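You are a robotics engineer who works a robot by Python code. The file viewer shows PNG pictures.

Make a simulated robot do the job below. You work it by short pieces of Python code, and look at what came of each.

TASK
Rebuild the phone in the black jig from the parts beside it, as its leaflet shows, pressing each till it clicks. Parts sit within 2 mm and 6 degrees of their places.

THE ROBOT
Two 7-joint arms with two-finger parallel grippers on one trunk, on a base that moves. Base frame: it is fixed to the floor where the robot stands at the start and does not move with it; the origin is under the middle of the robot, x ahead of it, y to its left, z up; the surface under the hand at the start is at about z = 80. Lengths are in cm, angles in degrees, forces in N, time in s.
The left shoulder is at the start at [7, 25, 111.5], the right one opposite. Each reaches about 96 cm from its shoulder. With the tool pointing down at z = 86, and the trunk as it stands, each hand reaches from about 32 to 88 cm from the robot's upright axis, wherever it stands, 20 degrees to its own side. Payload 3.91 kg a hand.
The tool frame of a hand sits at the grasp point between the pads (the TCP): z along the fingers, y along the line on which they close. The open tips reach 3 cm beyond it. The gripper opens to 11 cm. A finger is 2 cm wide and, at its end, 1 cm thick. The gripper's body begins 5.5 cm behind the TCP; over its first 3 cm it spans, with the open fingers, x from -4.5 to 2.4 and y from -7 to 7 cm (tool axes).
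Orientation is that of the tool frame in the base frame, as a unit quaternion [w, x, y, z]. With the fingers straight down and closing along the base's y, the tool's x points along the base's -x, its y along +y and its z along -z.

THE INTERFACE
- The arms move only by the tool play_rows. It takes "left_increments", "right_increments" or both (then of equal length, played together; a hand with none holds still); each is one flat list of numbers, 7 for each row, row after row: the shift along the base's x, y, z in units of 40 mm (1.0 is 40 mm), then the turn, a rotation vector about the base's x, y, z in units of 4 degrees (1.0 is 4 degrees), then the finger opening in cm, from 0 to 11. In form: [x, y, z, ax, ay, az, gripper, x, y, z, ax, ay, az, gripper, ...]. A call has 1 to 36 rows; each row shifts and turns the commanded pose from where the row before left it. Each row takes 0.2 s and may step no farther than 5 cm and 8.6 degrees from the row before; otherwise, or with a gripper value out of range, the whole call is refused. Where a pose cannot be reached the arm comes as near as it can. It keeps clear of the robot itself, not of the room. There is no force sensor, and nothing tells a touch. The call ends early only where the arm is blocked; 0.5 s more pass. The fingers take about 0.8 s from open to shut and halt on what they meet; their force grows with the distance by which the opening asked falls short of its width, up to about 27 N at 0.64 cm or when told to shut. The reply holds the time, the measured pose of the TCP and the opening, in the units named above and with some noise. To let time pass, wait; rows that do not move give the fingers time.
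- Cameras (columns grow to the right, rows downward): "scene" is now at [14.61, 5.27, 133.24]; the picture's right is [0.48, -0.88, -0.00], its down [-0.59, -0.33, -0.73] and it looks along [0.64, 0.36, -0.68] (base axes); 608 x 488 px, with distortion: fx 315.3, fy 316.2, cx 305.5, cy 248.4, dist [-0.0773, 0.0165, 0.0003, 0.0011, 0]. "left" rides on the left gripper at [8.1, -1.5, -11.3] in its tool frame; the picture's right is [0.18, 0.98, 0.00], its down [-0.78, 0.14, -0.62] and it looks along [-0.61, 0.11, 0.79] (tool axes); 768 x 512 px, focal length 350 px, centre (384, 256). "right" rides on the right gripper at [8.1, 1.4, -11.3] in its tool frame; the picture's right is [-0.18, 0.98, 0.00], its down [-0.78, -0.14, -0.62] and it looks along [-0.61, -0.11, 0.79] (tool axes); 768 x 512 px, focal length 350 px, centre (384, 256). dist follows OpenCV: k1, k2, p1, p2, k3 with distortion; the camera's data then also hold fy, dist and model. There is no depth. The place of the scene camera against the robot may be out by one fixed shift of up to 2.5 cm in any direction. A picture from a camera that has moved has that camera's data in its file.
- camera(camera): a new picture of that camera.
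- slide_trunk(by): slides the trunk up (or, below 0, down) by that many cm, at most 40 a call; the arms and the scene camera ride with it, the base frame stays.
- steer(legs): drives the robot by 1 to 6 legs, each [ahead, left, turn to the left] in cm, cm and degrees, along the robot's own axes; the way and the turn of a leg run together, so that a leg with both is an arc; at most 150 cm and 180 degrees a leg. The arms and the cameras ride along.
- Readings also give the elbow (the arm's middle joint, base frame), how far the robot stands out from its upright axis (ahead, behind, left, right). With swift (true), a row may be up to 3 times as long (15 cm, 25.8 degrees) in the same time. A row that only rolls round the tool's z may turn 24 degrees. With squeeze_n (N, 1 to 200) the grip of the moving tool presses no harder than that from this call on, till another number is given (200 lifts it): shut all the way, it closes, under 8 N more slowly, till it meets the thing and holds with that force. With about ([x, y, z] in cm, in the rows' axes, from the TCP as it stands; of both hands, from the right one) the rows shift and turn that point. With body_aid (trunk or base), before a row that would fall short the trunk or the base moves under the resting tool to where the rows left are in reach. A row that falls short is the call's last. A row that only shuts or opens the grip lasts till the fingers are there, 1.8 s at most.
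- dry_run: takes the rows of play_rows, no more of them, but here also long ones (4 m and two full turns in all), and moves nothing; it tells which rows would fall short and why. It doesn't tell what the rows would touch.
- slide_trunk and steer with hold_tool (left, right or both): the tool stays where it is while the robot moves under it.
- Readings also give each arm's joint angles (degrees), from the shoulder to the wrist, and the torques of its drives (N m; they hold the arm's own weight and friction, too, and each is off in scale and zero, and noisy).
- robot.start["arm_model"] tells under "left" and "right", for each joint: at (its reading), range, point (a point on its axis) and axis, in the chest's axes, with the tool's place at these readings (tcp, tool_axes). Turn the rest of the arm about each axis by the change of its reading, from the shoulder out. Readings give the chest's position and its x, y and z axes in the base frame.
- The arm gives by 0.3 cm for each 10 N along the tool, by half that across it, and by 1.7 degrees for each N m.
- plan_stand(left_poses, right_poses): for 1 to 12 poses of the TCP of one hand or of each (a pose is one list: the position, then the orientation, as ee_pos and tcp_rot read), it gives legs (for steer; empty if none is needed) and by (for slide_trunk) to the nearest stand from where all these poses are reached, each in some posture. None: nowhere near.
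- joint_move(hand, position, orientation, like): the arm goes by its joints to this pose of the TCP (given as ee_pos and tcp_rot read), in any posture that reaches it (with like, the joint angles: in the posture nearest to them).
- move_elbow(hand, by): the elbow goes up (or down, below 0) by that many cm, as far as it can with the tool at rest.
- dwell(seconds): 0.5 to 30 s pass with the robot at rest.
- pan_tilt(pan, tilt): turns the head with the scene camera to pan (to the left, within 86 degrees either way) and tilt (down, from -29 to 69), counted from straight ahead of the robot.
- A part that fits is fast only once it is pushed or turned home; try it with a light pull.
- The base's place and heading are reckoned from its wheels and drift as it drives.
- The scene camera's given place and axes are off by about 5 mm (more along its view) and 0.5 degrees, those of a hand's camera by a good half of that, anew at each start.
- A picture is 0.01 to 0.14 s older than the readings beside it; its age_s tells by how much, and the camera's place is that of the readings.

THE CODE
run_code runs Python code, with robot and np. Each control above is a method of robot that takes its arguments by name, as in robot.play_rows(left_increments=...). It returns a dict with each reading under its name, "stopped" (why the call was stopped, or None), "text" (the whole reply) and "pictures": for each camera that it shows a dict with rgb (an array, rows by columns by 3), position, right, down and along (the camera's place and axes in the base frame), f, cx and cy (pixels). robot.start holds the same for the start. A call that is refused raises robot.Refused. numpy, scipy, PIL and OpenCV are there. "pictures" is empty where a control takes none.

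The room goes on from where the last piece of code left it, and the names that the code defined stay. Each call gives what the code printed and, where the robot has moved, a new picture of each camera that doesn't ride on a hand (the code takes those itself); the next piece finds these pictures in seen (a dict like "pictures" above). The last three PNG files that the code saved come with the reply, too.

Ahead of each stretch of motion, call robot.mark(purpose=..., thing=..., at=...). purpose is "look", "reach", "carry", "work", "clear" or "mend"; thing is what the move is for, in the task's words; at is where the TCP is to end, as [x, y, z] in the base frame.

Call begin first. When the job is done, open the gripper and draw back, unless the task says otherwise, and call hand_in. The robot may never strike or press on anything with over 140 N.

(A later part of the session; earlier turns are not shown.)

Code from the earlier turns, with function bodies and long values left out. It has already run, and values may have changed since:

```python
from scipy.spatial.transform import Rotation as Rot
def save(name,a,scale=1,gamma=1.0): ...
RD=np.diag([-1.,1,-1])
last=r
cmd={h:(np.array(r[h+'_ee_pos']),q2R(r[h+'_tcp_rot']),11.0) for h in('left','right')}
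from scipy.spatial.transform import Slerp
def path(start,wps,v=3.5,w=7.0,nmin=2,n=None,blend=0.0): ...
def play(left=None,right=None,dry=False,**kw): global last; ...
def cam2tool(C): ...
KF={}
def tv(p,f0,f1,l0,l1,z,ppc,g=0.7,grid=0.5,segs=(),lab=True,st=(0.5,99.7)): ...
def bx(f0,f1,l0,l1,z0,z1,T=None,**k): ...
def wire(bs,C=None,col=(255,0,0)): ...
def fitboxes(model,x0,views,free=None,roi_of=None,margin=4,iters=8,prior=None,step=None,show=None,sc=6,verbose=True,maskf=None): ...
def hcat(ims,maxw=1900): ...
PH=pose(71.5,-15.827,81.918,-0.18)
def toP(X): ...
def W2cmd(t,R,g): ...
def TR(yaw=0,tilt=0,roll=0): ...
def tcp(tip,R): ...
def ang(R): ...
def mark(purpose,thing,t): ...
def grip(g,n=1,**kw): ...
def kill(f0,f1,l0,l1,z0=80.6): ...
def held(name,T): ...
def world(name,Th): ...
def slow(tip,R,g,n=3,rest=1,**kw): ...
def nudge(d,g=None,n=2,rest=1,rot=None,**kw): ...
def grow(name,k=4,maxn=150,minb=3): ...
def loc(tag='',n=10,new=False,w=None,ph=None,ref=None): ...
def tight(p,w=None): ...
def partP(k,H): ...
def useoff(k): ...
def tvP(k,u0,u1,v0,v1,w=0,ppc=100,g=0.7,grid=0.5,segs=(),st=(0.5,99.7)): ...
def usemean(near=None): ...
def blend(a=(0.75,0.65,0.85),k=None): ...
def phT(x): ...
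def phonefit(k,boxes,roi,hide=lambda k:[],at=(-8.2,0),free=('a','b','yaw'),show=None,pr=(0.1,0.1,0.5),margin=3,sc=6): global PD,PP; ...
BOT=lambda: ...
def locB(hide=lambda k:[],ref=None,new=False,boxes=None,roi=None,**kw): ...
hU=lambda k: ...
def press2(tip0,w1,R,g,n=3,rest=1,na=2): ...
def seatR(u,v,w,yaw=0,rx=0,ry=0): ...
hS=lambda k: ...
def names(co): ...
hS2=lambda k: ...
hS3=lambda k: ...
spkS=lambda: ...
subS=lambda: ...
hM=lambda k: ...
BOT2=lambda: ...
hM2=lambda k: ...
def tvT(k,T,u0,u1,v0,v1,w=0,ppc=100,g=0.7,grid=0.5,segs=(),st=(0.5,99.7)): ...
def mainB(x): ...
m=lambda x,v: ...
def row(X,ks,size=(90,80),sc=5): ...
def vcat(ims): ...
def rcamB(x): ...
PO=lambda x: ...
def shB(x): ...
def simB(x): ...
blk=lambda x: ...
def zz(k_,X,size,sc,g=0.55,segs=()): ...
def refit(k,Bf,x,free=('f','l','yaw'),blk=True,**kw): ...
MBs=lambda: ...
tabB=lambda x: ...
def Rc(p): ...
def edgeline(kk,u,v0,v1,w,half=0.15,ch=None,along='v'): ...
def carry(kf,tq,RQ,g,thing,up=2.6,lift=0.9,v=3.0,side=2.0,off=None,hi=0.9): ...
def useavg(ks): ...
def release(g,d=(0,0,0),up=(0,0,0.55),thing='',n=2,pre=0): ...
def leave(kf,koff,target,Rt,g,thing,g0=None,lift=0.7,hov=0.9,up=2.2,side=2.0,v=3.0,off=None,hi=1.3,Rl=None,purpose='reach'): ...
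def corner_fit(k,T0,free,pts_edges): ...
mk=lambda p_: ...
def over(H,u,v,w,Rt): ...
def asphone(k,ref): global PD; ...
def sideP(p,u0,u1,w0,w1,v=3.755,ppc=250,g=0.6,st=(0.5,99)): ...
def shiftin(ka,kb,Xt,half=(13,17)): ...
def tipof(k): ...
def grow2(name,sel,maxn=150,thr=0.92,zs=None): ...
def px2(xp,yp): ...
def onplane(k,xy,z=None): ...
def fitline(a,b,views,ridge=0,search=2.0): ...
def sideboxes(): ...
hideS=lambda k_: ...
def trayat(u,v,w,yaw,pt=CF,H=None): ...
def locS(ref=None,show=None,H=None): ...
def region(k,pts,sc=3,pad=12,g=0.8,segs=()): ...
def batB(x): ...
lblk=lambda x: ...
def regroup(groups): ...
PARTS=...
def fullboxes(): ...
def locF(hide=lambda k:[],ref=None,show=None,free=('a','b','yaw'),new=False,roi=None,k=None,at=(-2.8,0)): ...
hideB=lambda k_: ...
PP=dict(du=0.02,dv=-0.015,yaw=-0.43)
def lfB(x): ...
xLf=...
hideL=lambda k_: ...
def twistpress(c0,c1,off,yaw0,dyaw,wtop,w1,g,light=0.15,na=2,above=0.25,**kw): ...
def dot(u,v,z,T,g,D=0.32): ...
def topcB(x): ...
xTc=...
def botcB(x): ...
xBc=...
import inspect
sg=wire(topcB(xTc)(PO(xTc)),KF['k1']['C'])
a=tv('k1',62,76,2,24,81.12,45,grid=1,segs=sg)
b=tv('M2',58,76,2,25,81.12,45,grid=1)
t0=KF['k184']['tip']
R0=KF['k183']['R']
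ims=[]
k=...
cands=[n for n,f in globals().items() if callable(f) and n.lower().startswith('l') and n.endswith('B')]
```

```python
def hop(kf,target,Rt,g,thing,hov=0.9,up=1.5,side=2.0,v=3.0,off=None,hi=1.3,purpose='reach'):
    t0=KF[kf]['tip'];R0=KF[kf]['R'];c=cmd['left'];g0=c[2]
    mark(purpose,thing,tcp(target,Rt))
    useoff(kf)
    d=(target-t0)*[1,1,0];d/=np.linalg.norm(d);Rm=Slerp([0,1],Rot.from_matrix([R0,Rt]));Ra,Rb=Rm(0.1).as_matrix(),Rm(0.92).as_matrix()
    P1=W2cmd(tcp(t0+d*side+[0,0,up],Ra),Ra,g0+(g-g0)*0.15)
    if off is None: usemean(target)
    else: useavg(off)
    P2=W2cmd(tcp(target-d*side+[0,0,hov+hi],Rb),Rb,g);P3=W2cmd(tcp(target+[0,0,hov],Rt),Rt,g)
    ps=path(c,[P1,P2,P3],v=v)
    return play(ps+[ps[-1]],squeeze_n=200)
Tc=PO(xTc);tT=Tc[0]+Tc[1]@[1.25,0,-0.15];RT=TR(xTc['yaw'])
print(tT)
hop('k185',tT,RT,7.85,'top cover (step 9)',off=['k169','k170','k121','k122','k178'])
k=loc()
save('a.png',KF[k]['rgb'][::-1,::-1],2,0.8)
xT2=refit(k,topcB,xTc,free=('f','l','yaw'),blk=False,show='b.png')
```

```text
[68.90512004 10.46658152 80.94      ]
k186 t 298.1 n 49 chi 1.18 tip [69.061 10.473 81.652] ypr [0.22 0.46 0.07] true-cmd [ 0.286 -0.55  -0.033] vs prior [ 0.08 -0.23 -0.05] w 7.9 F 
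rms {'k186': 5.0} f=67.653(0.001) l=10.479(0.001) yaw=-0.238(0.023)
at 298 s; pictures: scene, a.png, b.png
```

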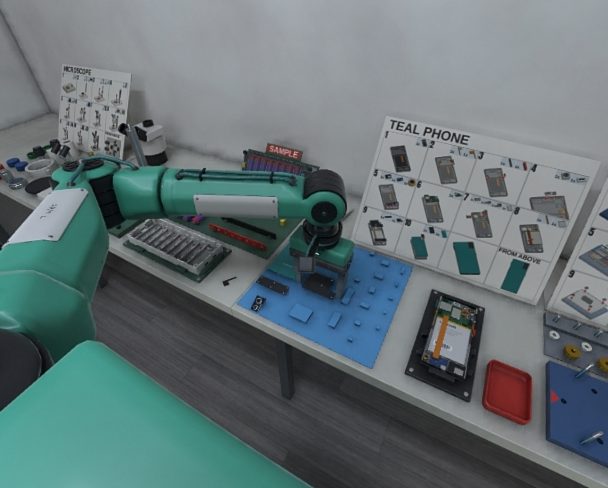

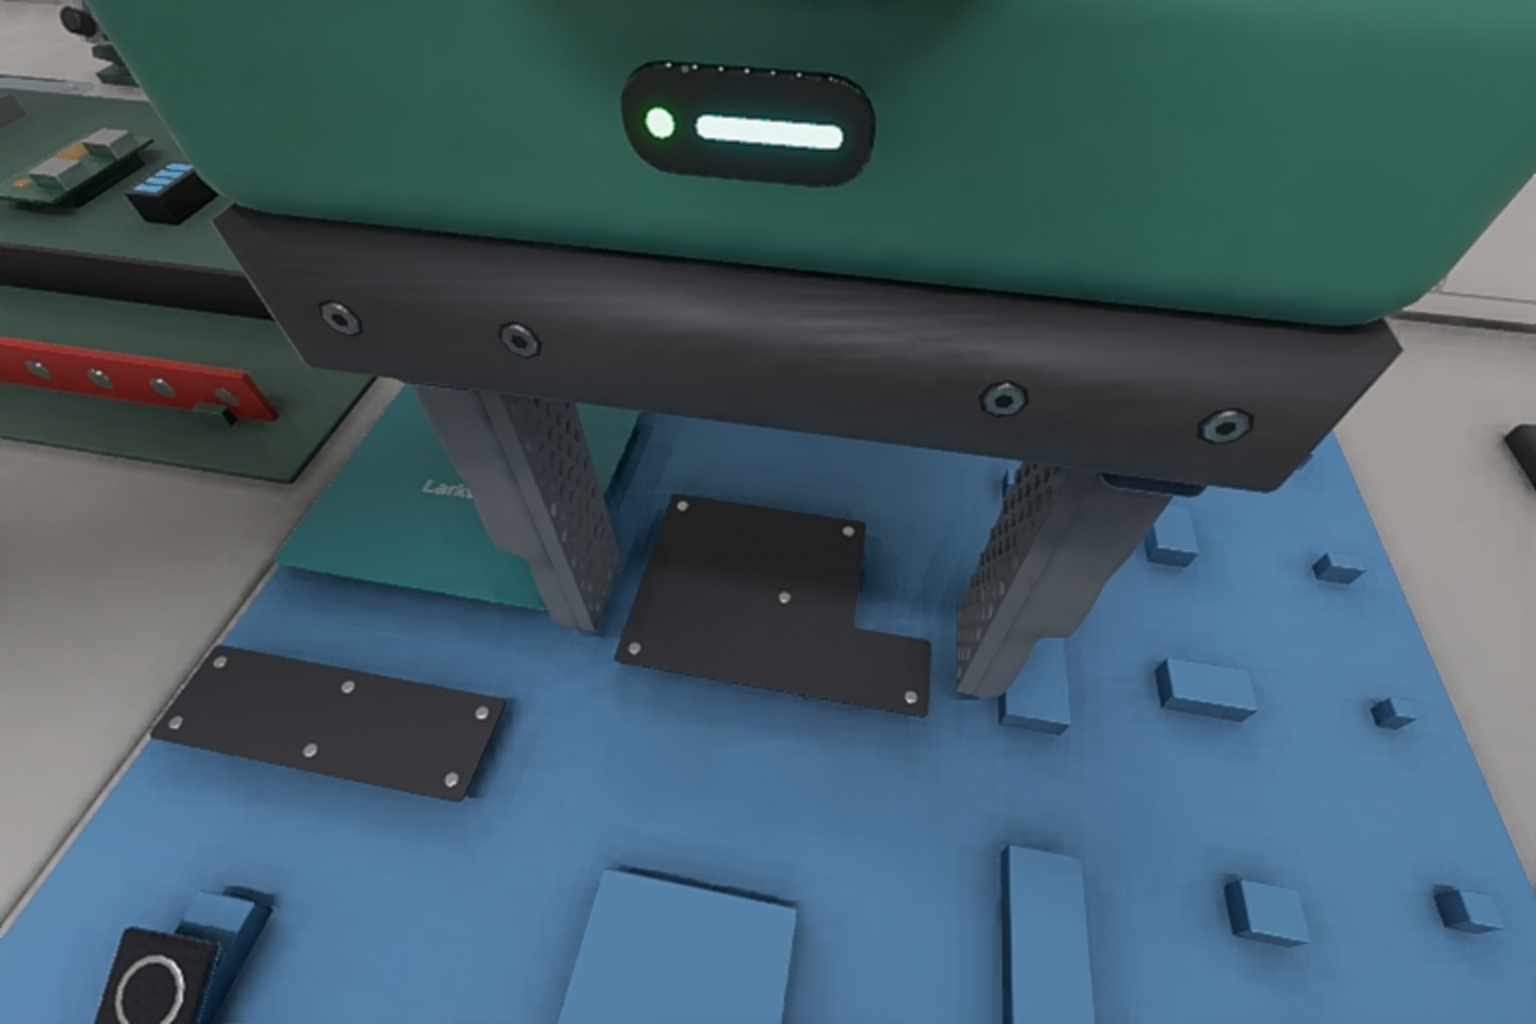

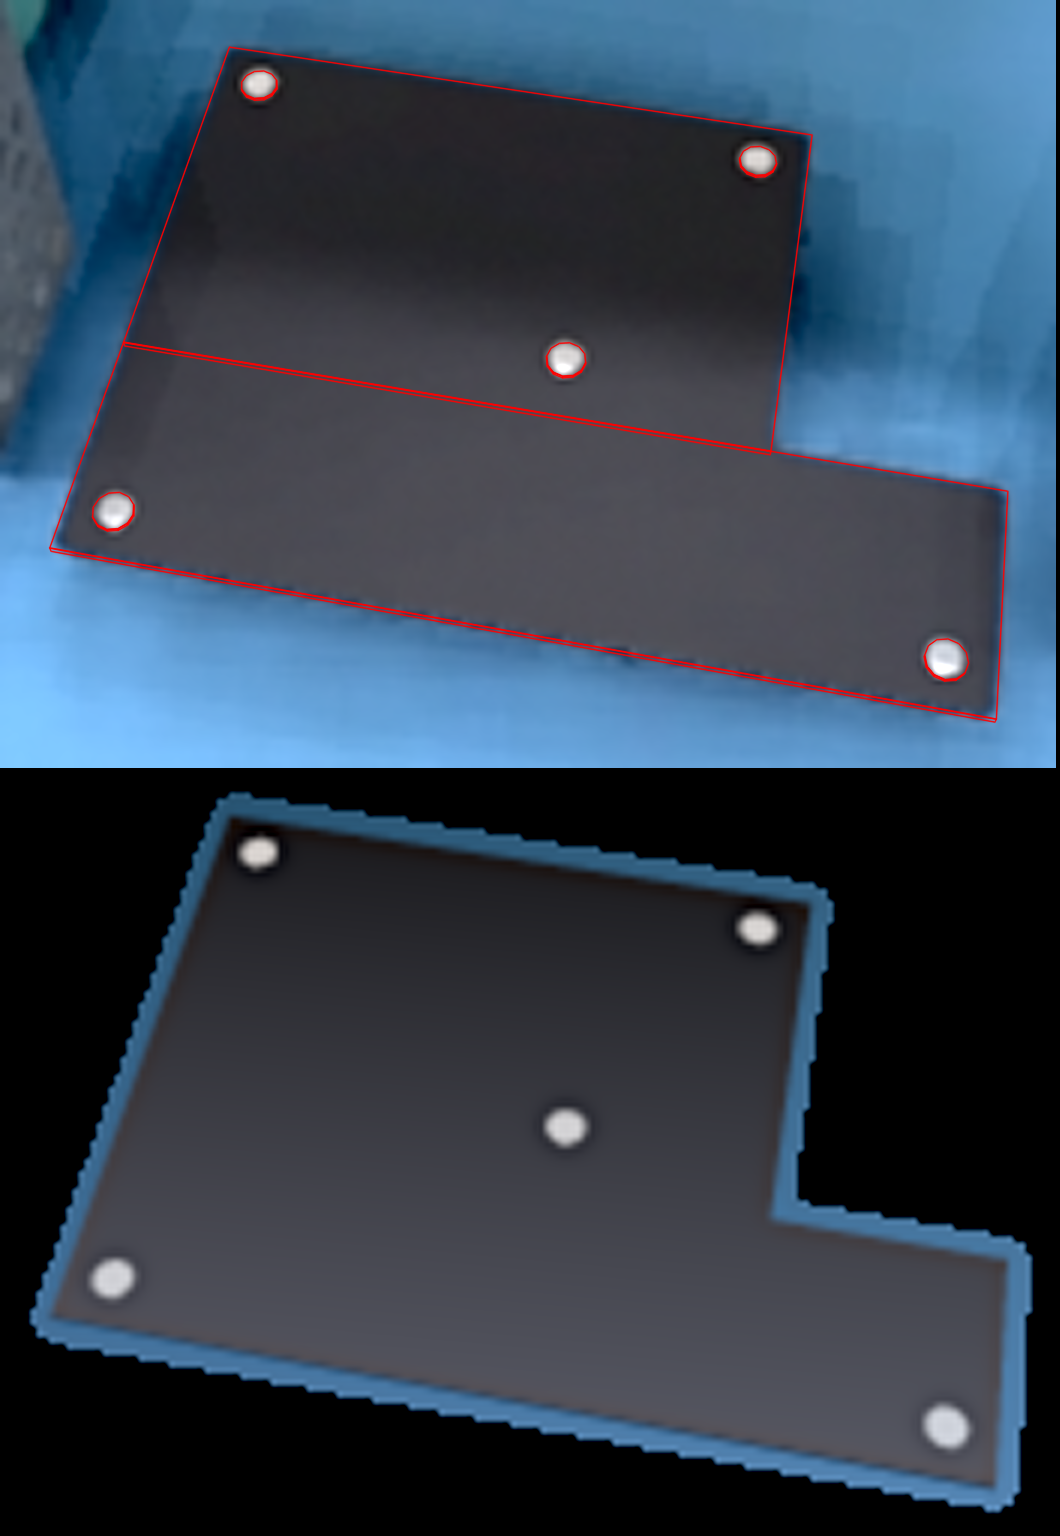

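```python
C_=KF['k186']['C'];grow('k186');
t,R=cam2tool(KF['k186']['C']);print((t+R@[0,0,3.]).round(3),ang(R).round(2));KF['k186']['C']=C_
def topcB(x):
    def f(T):
        W=x['W']/2;H=x['H'];e=x['e'];ev=x.get('ev',e)
        return [bx(0,x['L1'],-W,W,0,H,T,g=0),bx(x['L1'],x['L'],x['v2'],W,0,H,T,g=0)]+[dot(u_,v_,H,T,1) for u_,v_ in((e,W-ev),(e,ev-W),(x['L']-x.get('e3',e),W-ev),(x['L']-x.get('e3',e),x['v2']+x['e2']),(x['su'],0))]
    return f
x0=dict(xTc,ev=0.38,e3=0.38,rx=0,ry=0,f=xT2['f'],l=xT2['l'])
for vs in (['k186'],['k1','k2','M2'],['k186','k1','M2']):
    xx=fitboxes(lambda x,v:topcB(x)(PO(x)),x0,vs,free=['f','l','yaw','W','L','L1','v2','e','ev','e2','e3','su']+(['z'] if len(vs)>1 and 'k186' in vs else []),maskf=tight,margin=3,iters=8)
    if vs==['k186']: xT3=xx
xb0=dict(xBc,rx=0,ry=0)
xB2=fitboxes(lambda x,v:botcB(x)(PO(x)),xb0,['k186'],free=['f','l','yaw','W','L','e'],maskf=tight,margin=3,iters=8)
```

```text
new landmarks 12 ['k170', 'k178', 'k123', 'k132'] 3073
[69.054 10.473 81.673] [0.22 0.33 0.12]
rms {'k186': 4.9} f=67.654(0.005) l=10.482(0.002) yaw=-0.176(0.024) W=7.116(0.004) L=5.042(0.005) L1=1.849(0.006) v2=-1.741(0.004) e=0.373(0.005) ev=0.394(0.003) e2=0.454(0.005) e3=0.383(0.004) su=2.363(0.005)
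rms {'k1': 4.1, 'k2': 4.0, 'M2': 4.3} f=67.651(0.002) l=10.466(0.001) yaw=-0.072(0.011) W=7.138(0.002) L=5.046(0.002) L1=1.840(0.002) v2=-1.784(0.002) e=0.379(0.002) ev=0.392(0.001) e2=0.500(0.003) e3=0.399(0.002) su=2.366(0.002)
rms {'k186': 5.0, 'k1': 4.1, 'M2': 4.3} f=67.657(0.002) l=10.477(0.001) yaw=-0.105(0.012) W=7.137(0.002) L=5.051(0.002) L1=1.842(0.003) v2=-1.770(0.002) e=0.376(0.002) ev=0.393(0.001) e2=0.479(0.003) e3=0.392(0.002) su=2.367(0.002) z=81.077(0.002)
rms {'k186': 7.8} f=65.254(0.001) l=19.552(0.001) yaw=-0.195(0.012) W=7.119(0.002) L=2.210(0.001) e=0.392(0.001)
at 298 s; pictures: none, as the robot has not moved
```

```python
xTc=dict(xx,z=81.09,W=7.13,f=67.655,l=10.479,yaw=-0.15)
Tc=PO(xTc);tT=Tc[0]+Tc[1]@[1.25,0,-0.16];RT=TR(xTc['yaw'])
useoff('k186');blend()
slow(tT,RT,7.7,n=3,rest=1)
k=loc()
xT2=refit(k,topcB,xTc,free=('f','l','yaw'),blk=False,show='b.png')
print(tT,held(k,PO(xT2))[0].round(3))
```

```text
k187 t 299.0 n 48 chi 1.13 tip [68.993 10.483 81.084] ypr [-0.11 -0.08 -0.03] true-cmd [ 0.367 -0.535  0.153] vs prior [ 0.05 -0.18 -0.03] w 7.72 F 
rms {'k187': 5.1} f=67.651(0.001) l=10.478(0.002) yaw=-0.121(0.025)
[68.90499572 10.47572751 80.93      ] [ 1.343 -0.007  2.996]
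at 299 s; pictures: scene, b.png
```

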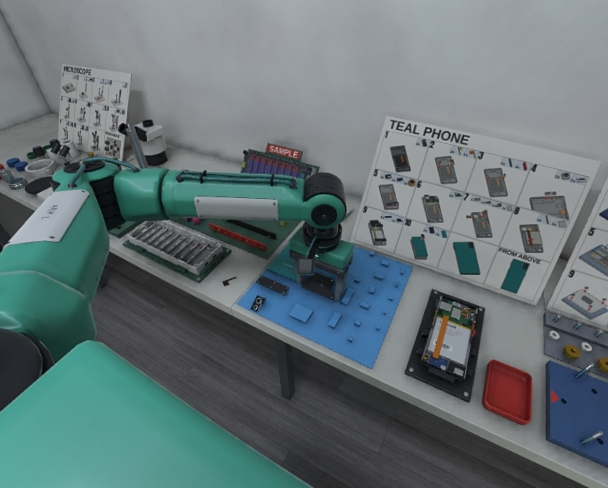

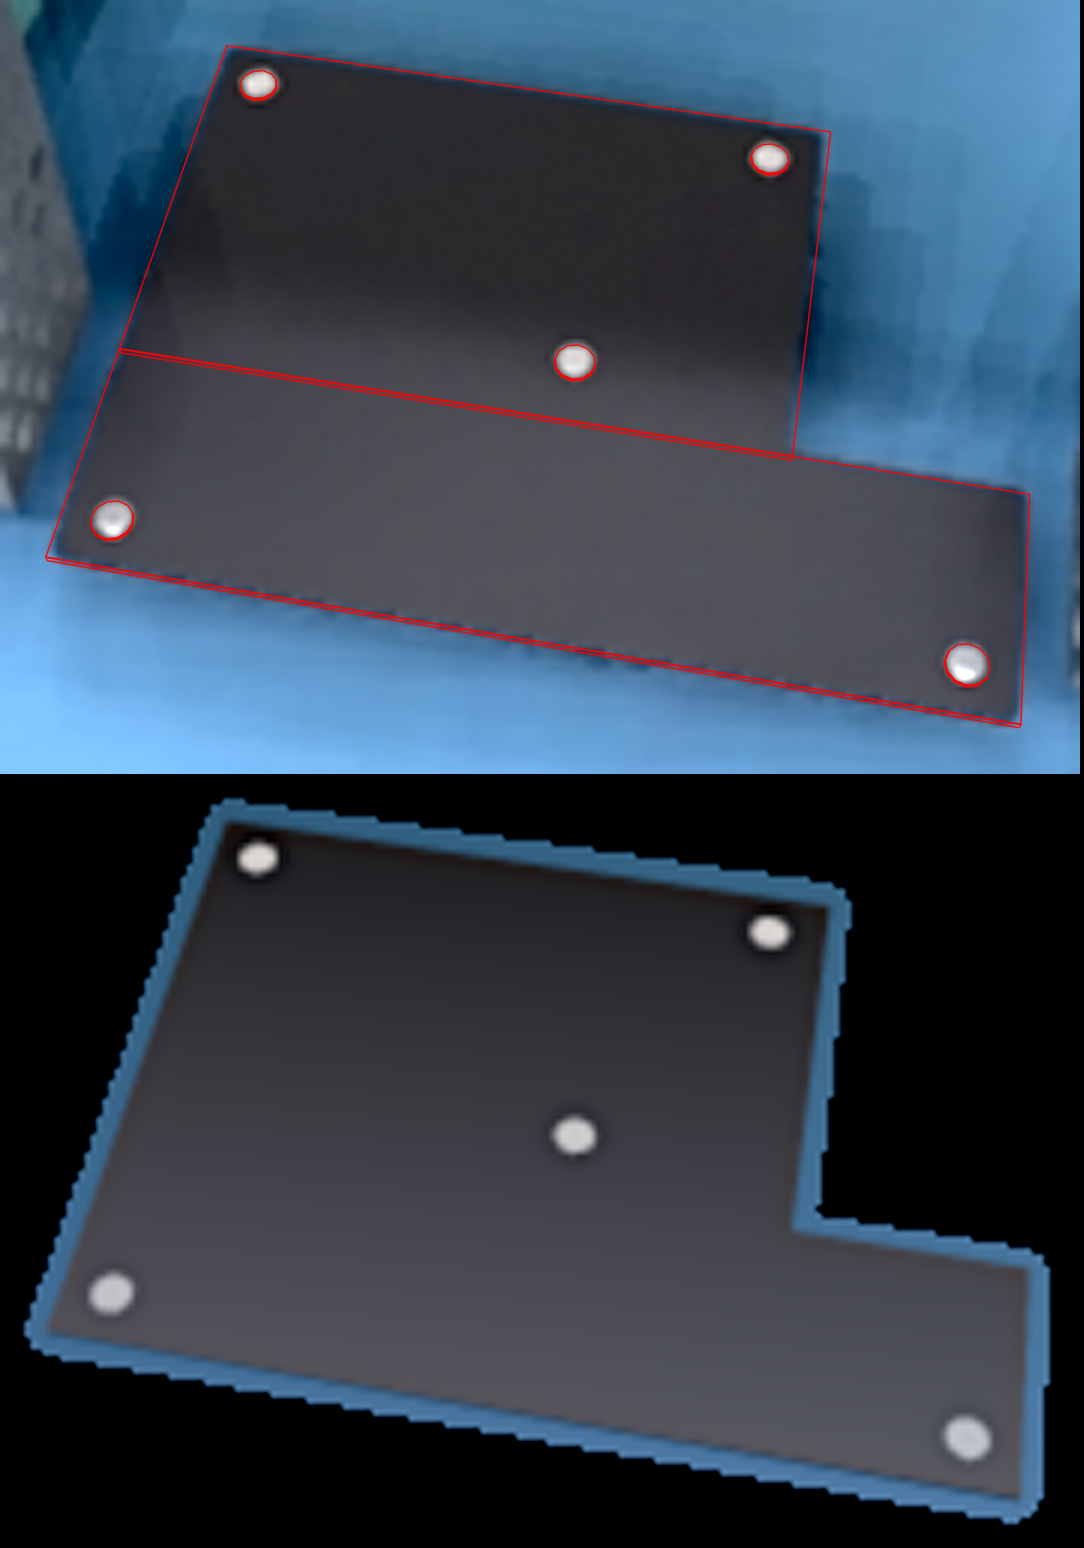

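```python
nudge((-0.05,0,-0.18),n=1,rest=1)
k=loc()
xT2=refit(k,topcB,xTc,free=('f','l','yaw'),blk=False)
Hh=held(k,PO(xT2));print(Hh[0].round(3))
if 2.72<Hh[0][2]<2.9 and abs(Hh[0][1])<0.12:
    grip(0,squeeze_n=7.5)
    k=loc()
    xT4=refit(k,topcB,xT2,free=('f','l','z','yaw','rx','ry'),blk=False,show='b.png')
    HTc=held(k,PO(xT4));print(HTc[0].round(3),last['left_width'])
```

```text
k188 t 299.7 n 52 chi 1.23 tip [68.963 10.433 80.87 ] ypr [-0.16 -0.08 -0.09] true-cmd [ 0.387 -0.582  0.119] vs prior [ 0.03 -0.19  0.06] w 7.72 F 
rms {'k188': 5.1} f=67.649(0.001) l=10.483(0.002) yaw=-0.114(0.025)
[1.314 0.046 2.782]
k189 t 300.9 n 26 chi 1.44 tip [68.915 10.476 80.864] ypr [-0.13 -0.44 -0.33] true-cmd [ 0.359 -0.526  0.113] vs prior [-0.03 -0.06 -0.07] w 7.13 F 
rms {'k189': 5.3} f=67.709(0.004) l=10.448(0.003) z=81.113(0.007) yaw=0.511(0.048) rx=-1.057(0.087) ry=0.143(0.061)
[ 1.208 -0.033  2.76 ] 7.13
at 301 s; pictures: scene, b.png
```

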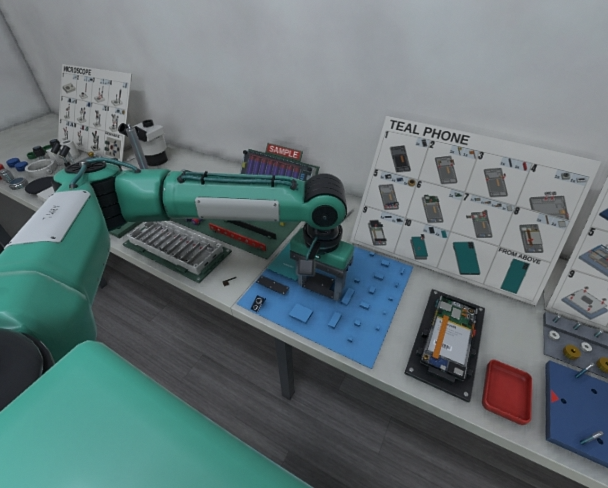

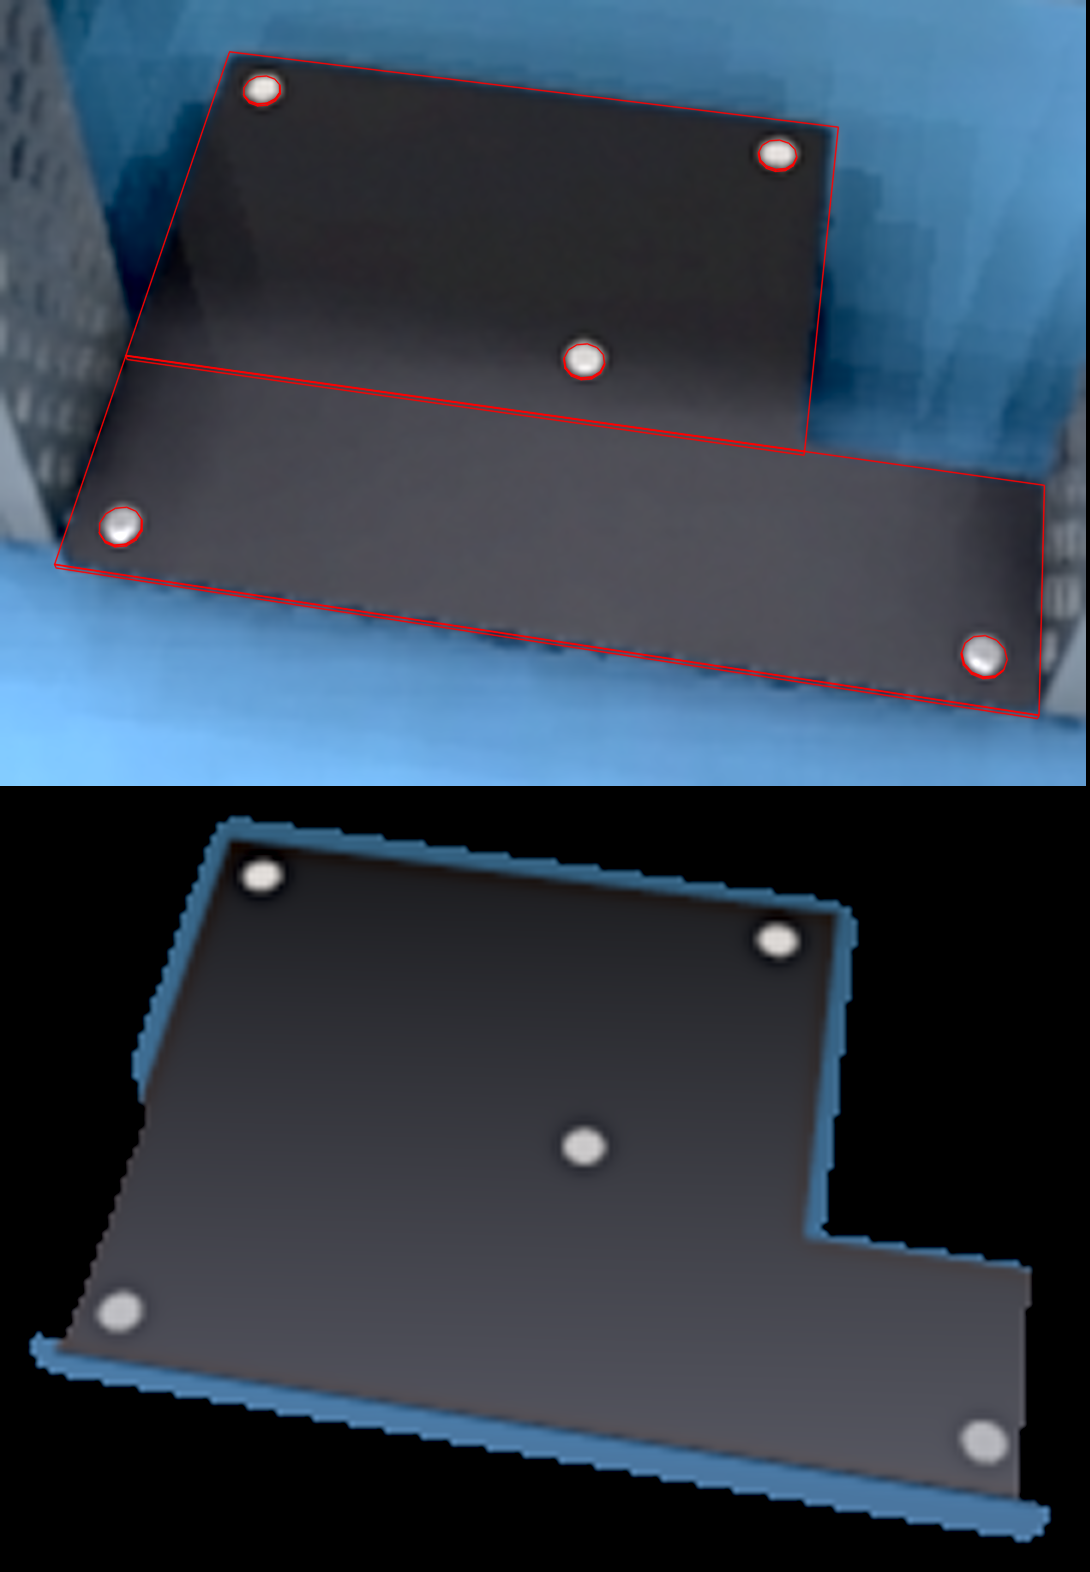

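```python
def rel(H): return H[0].round(3),Rot.from_matrix(RD@H[1]).as_euler('ZYX',degrees=True).round(2)
for k in['k186','k187','k188','k189']:
    x_=refit(k,topcB,xT2 if k!='k189' else xT4,free=('f','l','z','yaw','rx','ry'),blk=False,iters=10)
    print(k,rel(held(k,PO(x_))))
HTc=held('k189',PO(x_))
save('a.png',hcat([region(k,[[67,15.5,81],[67,5.5,81],[73,15,81],[73,6,81]],4) for k in['k188','k189']]))
```

```text
rms {'k186': 5.0} f=67.667(0.003) l=10.482(0.002) z=81.060(0.005) yaw=-0.124(0.037) rx=0.082(0.073) ry=-0.091(0.053)
k186 (array([1.399, 0.013, 3.581]), array([-0.35,  0.37,  0.01]))
rms {'k187': 5.1} f=67.653(0.003) l=10.477(0.002) z=81.093(0.006) yaw=-0.082(0.044) rx=0.145(0.082) ry=0.157(0.059)
k187 (array([ 1.34 , -0.008,  2.993]), array([0.03, 0.07, 0.18]))
rms {'k188': 5.1} f=67.639(0.003) l=10.478(0.002) z=81.116(0.007) yaw=-0.059(0.044) rx=0.148(0.079) ry=0.243(0.059)
k188 (array([1.324, 0.042, 2.756]), array([0.1 , 0.16, 0.24]))
rms {'k189': 5.2} f=67.720(0.004) l=10.448(0.003) z=81.098(0.007) yaw=0.540(0.048) rx=-1.058(0.090) ry=0.088(0.063)
k189 (array([ 1.197, -0.032,  2.775]), array([ 0.67, -0.36, -0.73]))
at 301 s; pictures: a.png
```

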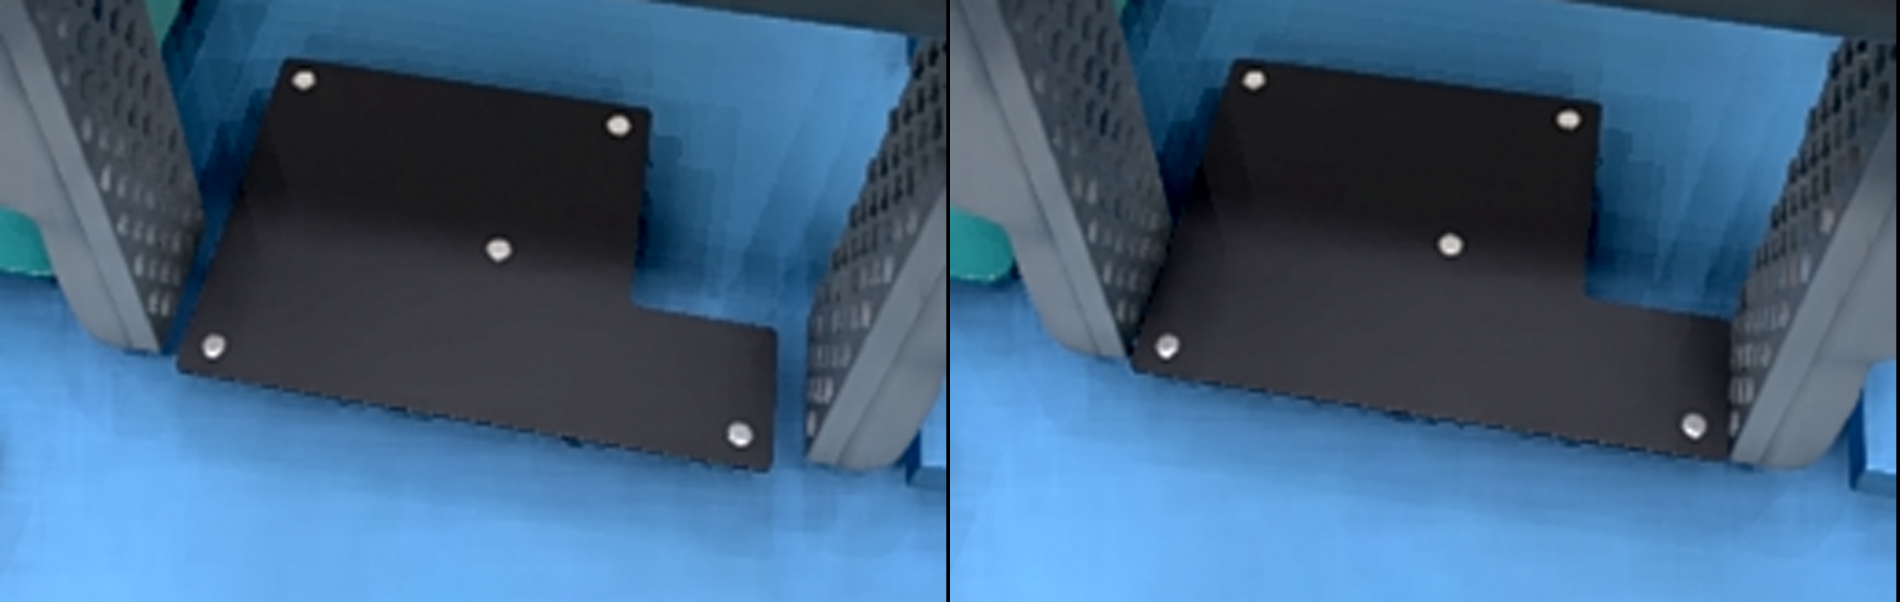

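```python
kill(67.4,73.0,6.6,14.3,80.85)
RQ=PH[1]@TR(-0.6);tq=over(HTc,1.36,0,1.65,RQ);print(toP(tq))
carry('k189',tq,RQ,0,'top cover (step 9)',off=['k172','k173','k174','k181','k182','k185','k183'])
hideT=lambda k:topcB(xTc)(world(k,HTc))
k=locF(hide=hideT,show='a.png',roi=None)
def inh(k,Bf,H,show=None,free=('x','y','z','yaw','rx','ry'),**kw):
    T_=world(k,H);e=Rot.from_matrix(T_[1]).as_euler('ZYX',degrees=True)
    x0=dict(f=T_[0][0],l=T_[0][1],z=T_[0][2],yaw=e[0],ry=e[1],rx=e[2])
    fr=[{'x':'f','y':'l'}.get(a,a) for a in free]
    x=fitboxes(lambda y,v:Bf(PO(y))+[dict(b,g=b['g']+30) for b in kw.get('others',[])],x0,[k],free=fr,roi_of=lambda y,v:Bf(PO(y)),maskf=tight,margin=kw.get('margin',2),show=show,iters=9)
    return held(k,PO(x))
H2=inh(k,topcB(xTc),HTc,show='b.png',others=fullboxes());print(rel(H2),rel(HTc));print(partP(k,H2))
save('c.png',KF[k]['rgb'][::-1,::-1],2,0.8)
```

```text
[2.55695522 0.01975611 1.42521017]
k190 t 304.0 n 289 chi 1.21 tip [ 73.817 -16.049  83.399] ypr [-1.17 -0.18 -0.19] true-cmd [ 0.203 -0.631  0.204] vs prior [ 0.16 -0.06 -0.02] w 7.13 F 
rms {'k190': 7.0} a=-0.006(0.003) b=0.009(0.005) yaw=-0.289(0.047)
   phonefit {'du': -0.035, 'dv': -0.005, 'yaw': -0.289} tip in P [ 2.354 -0.198  1.481] [-0.88 -0.18 -0.19]
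rms {'k190p': 4.6} f=72.679(0.004) l=-16.029(0.003) z=83.586(0.008) yaw=-0.401(0.051) rx=-1.119(0.096) ry=-0.499(0.077)
(array([ 1.175, -0.016,  2.817]), array([ 0.47, -0.68, -0.93])) (array([ 1.197, -0.032,  2.775]), array([ 0.67, -0.36, -0.73]))
(array([ 1.179, -0.199,  1.668]), array([-0.22, -0.5 , -1.12]))
at 304 s; pictures: scene, a.png, b.png, c.png
```

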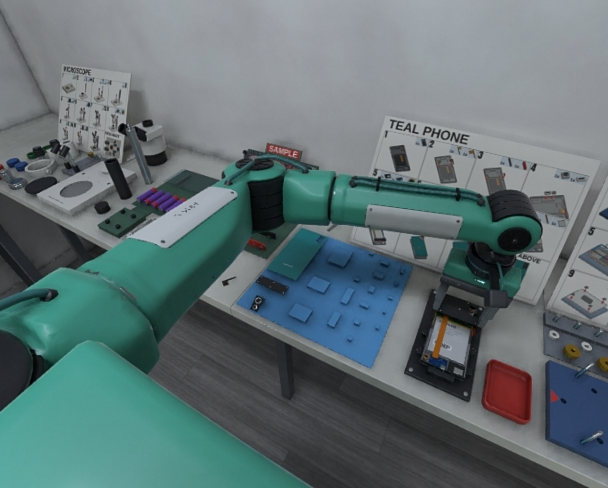

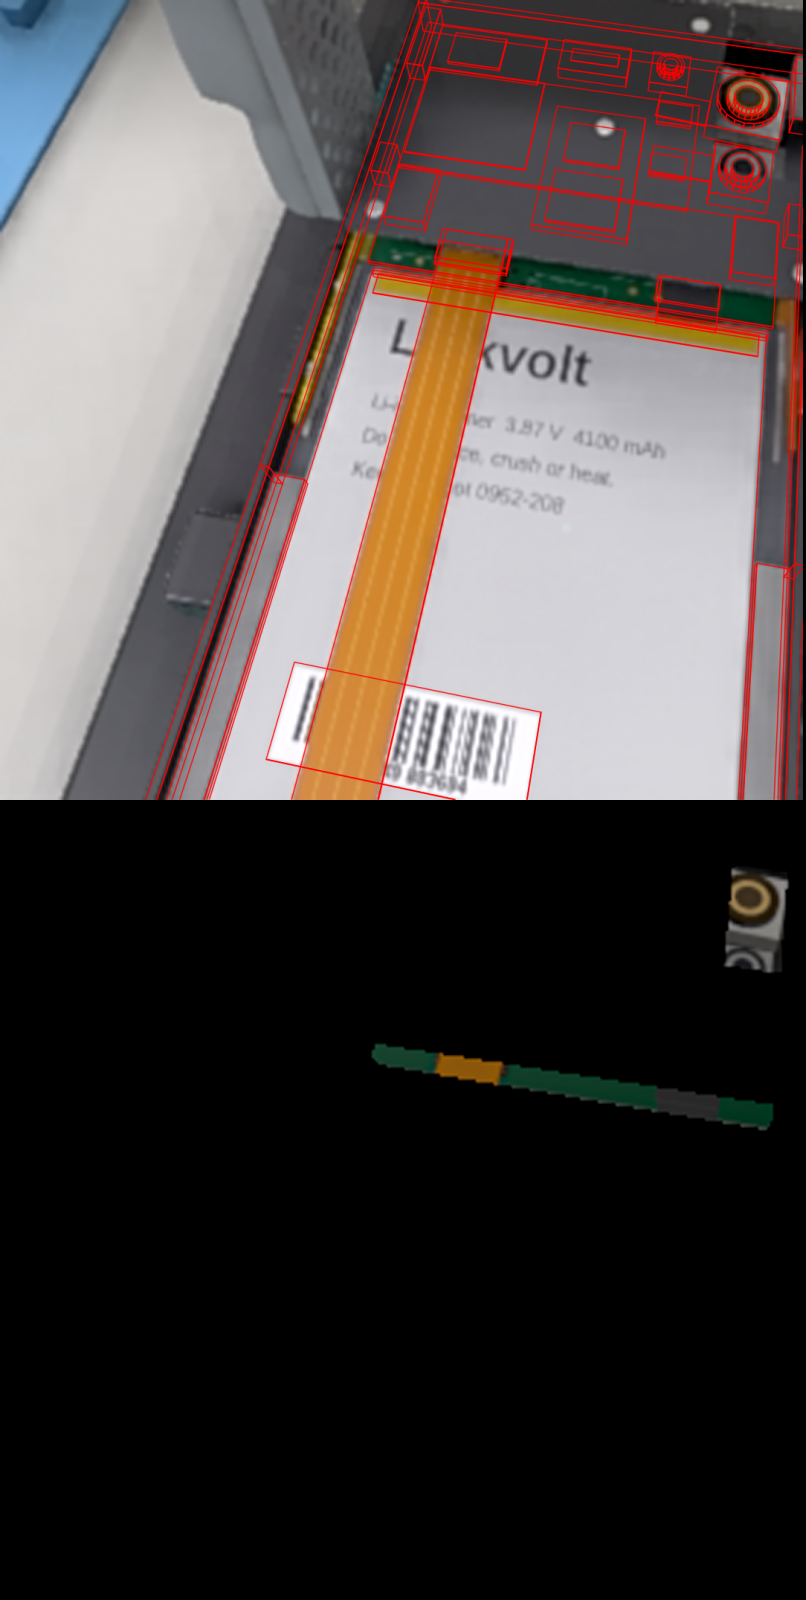

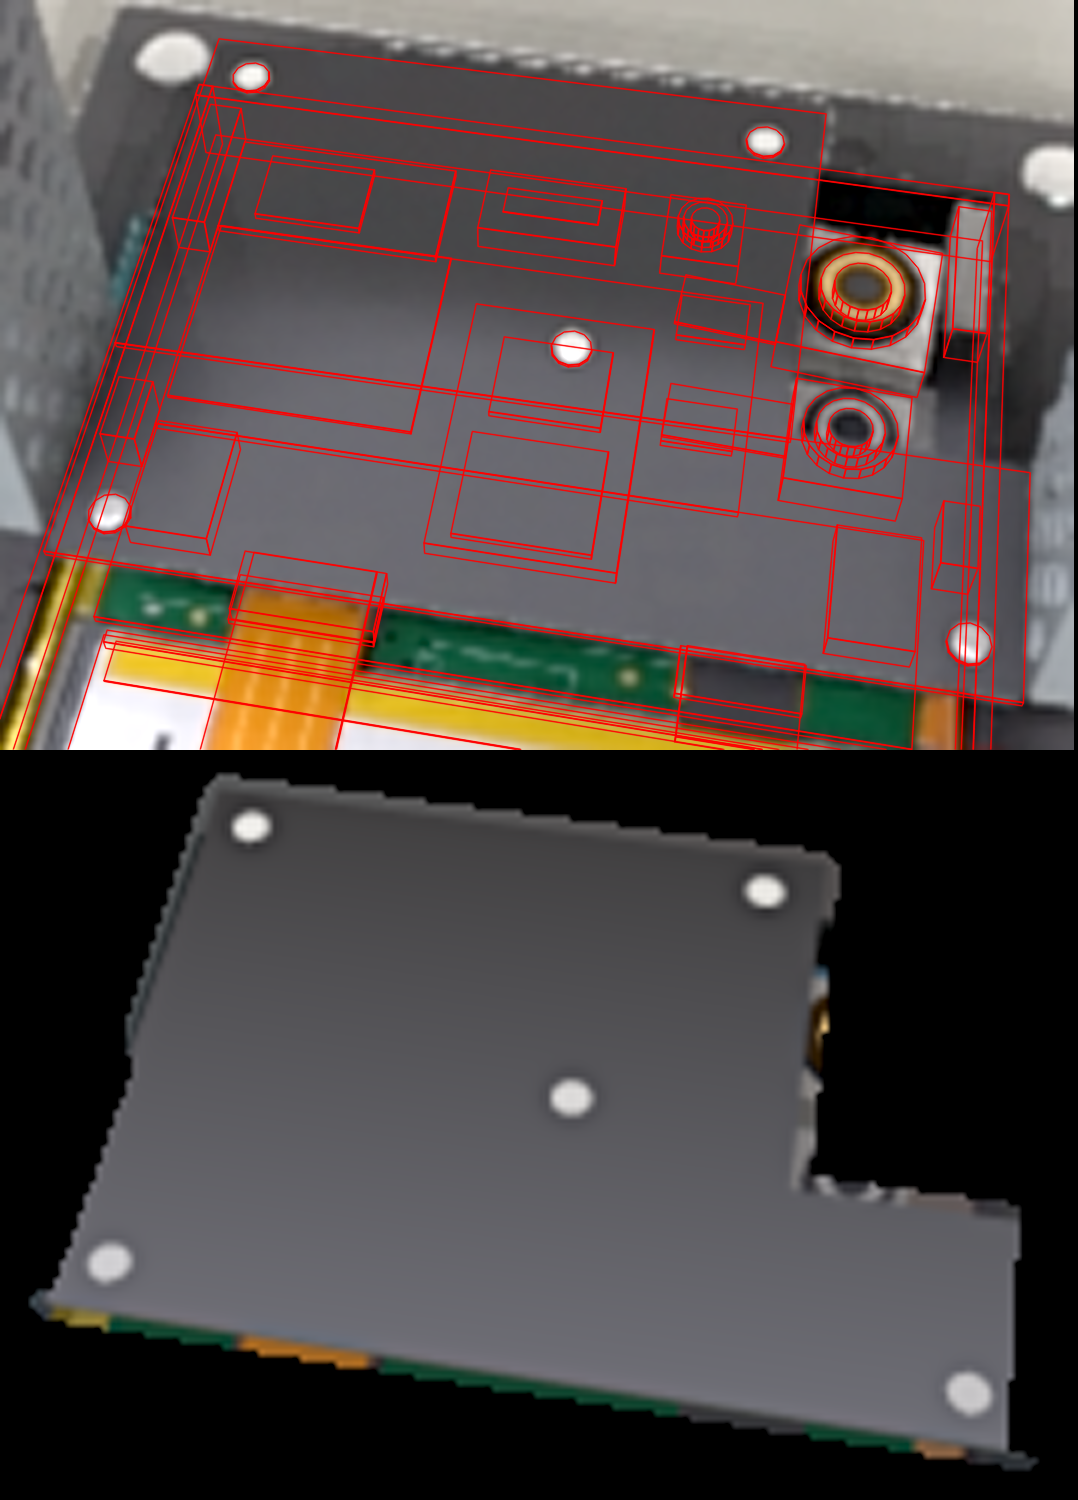

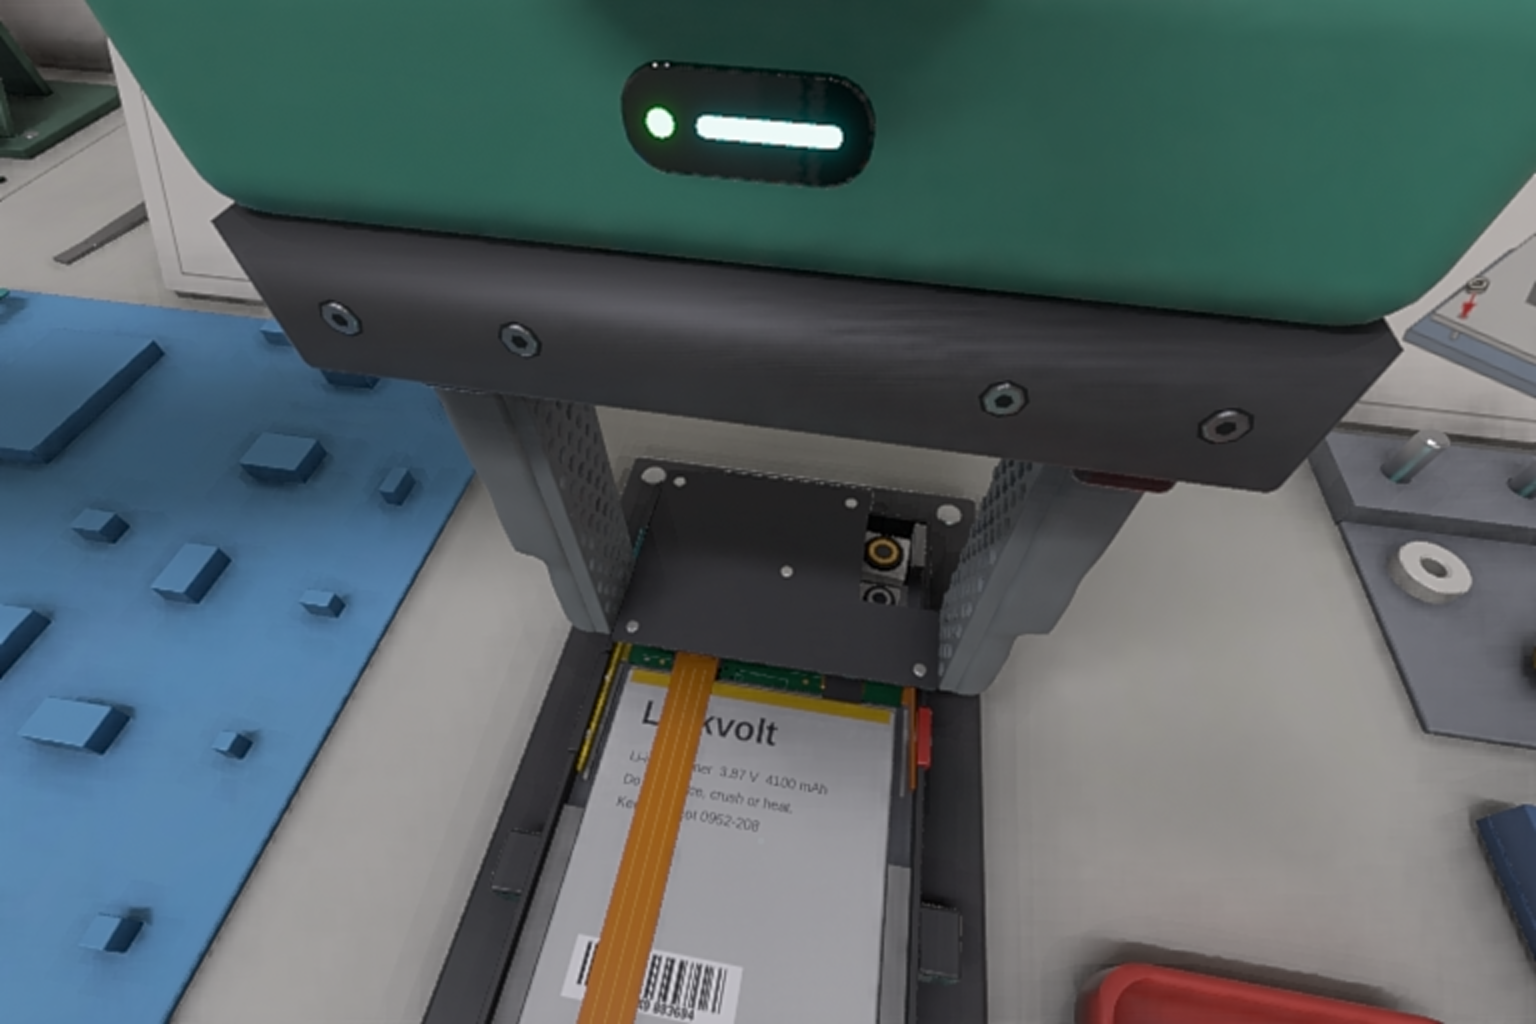

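```python
HTc=((HTc[0]+H2[0])/2,Slerp([0,1],Rot.from_matrix([HTc[1],H2[1]]))(0.5).as_matrix());print(rel(HTc))
ROIT=PARTS['bat']+PARTS['big']+PARTS['small']
k=locF(k='k190',hide=hideT,roi=ROIT,at=(1,0))
print(partP(k,HTc))
blend()
RQ=PH[1]@TR(-0.55);tq=over(HTc,1.33,0,0.93,RQ);print(toP(tq))
slow(tq,RQ,0,n=3,rest=1)
k=locF(hide=hideT,roi=ROIT,at=(1,0),show='a.png')
H3=inh(k,topcB(xTc),HTc,show='b.png',others=fullboxes());print(rel(H3),partP(k,H3),partP(k,HTc))
```

```text
(array([ 1.186, -0.024,  2.796]), array([ 0.57, -0.52, -0.83]))
rms {'k190': 16.2} a=-0.005(0.001) b=0.007(0.001) yaw=-0.279(0.014)
   phonefit {'du': -0.04, 'dv': 0.002, 'yaw': -0.279} tip in P [ 2.359 -0.205  1.481] [-0.89 -0.18 -0.19]
(array([ 1.174, -0.214,  1.689]), array([-0.13, -0.34, -1.02]))
[2.51598783 0.01264785 0.72587107]
k191 t 304.8 n 282 chi 1.17 tip [ 74.076 -15.746  82.654] ypr [-1.21  0.25  0.05] true-cmd [ 0.301 -0.485  0.212] vs prior [0.05 0.08 0.04] w 7.13 F 
rms {'k191': 15.4} a=-0.001(0.001) b=-0.001(0.001) yaw=-0.264(0.009)
   phonefit {'du': -0.041, 'dv': 0.001, 'yaw': -0.264} tip in P [2.617 0.1   0.736] [-0.94  0.25  0.05]
rms {'k191p': 4.9} f=72.956(0.004) l=-15.727(0.003) z=82.807(0.007) yaw=-0.522(0.051) rx=-0.996(0.102) ry=-1.124(0.073)
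(array([ 1.16 , -0.01 ,  2.842]), array([ 0.42, -0.88, -1.05])) (array([1.456, 0.105, 0.889]), array([-0.34, -1.12, -1.  ])) (array([1.43 , 0.091, 0.935]), array([-0.19, -0.77, -0.78]))
at 305 s; pictures: scene, a.png, b.png
```

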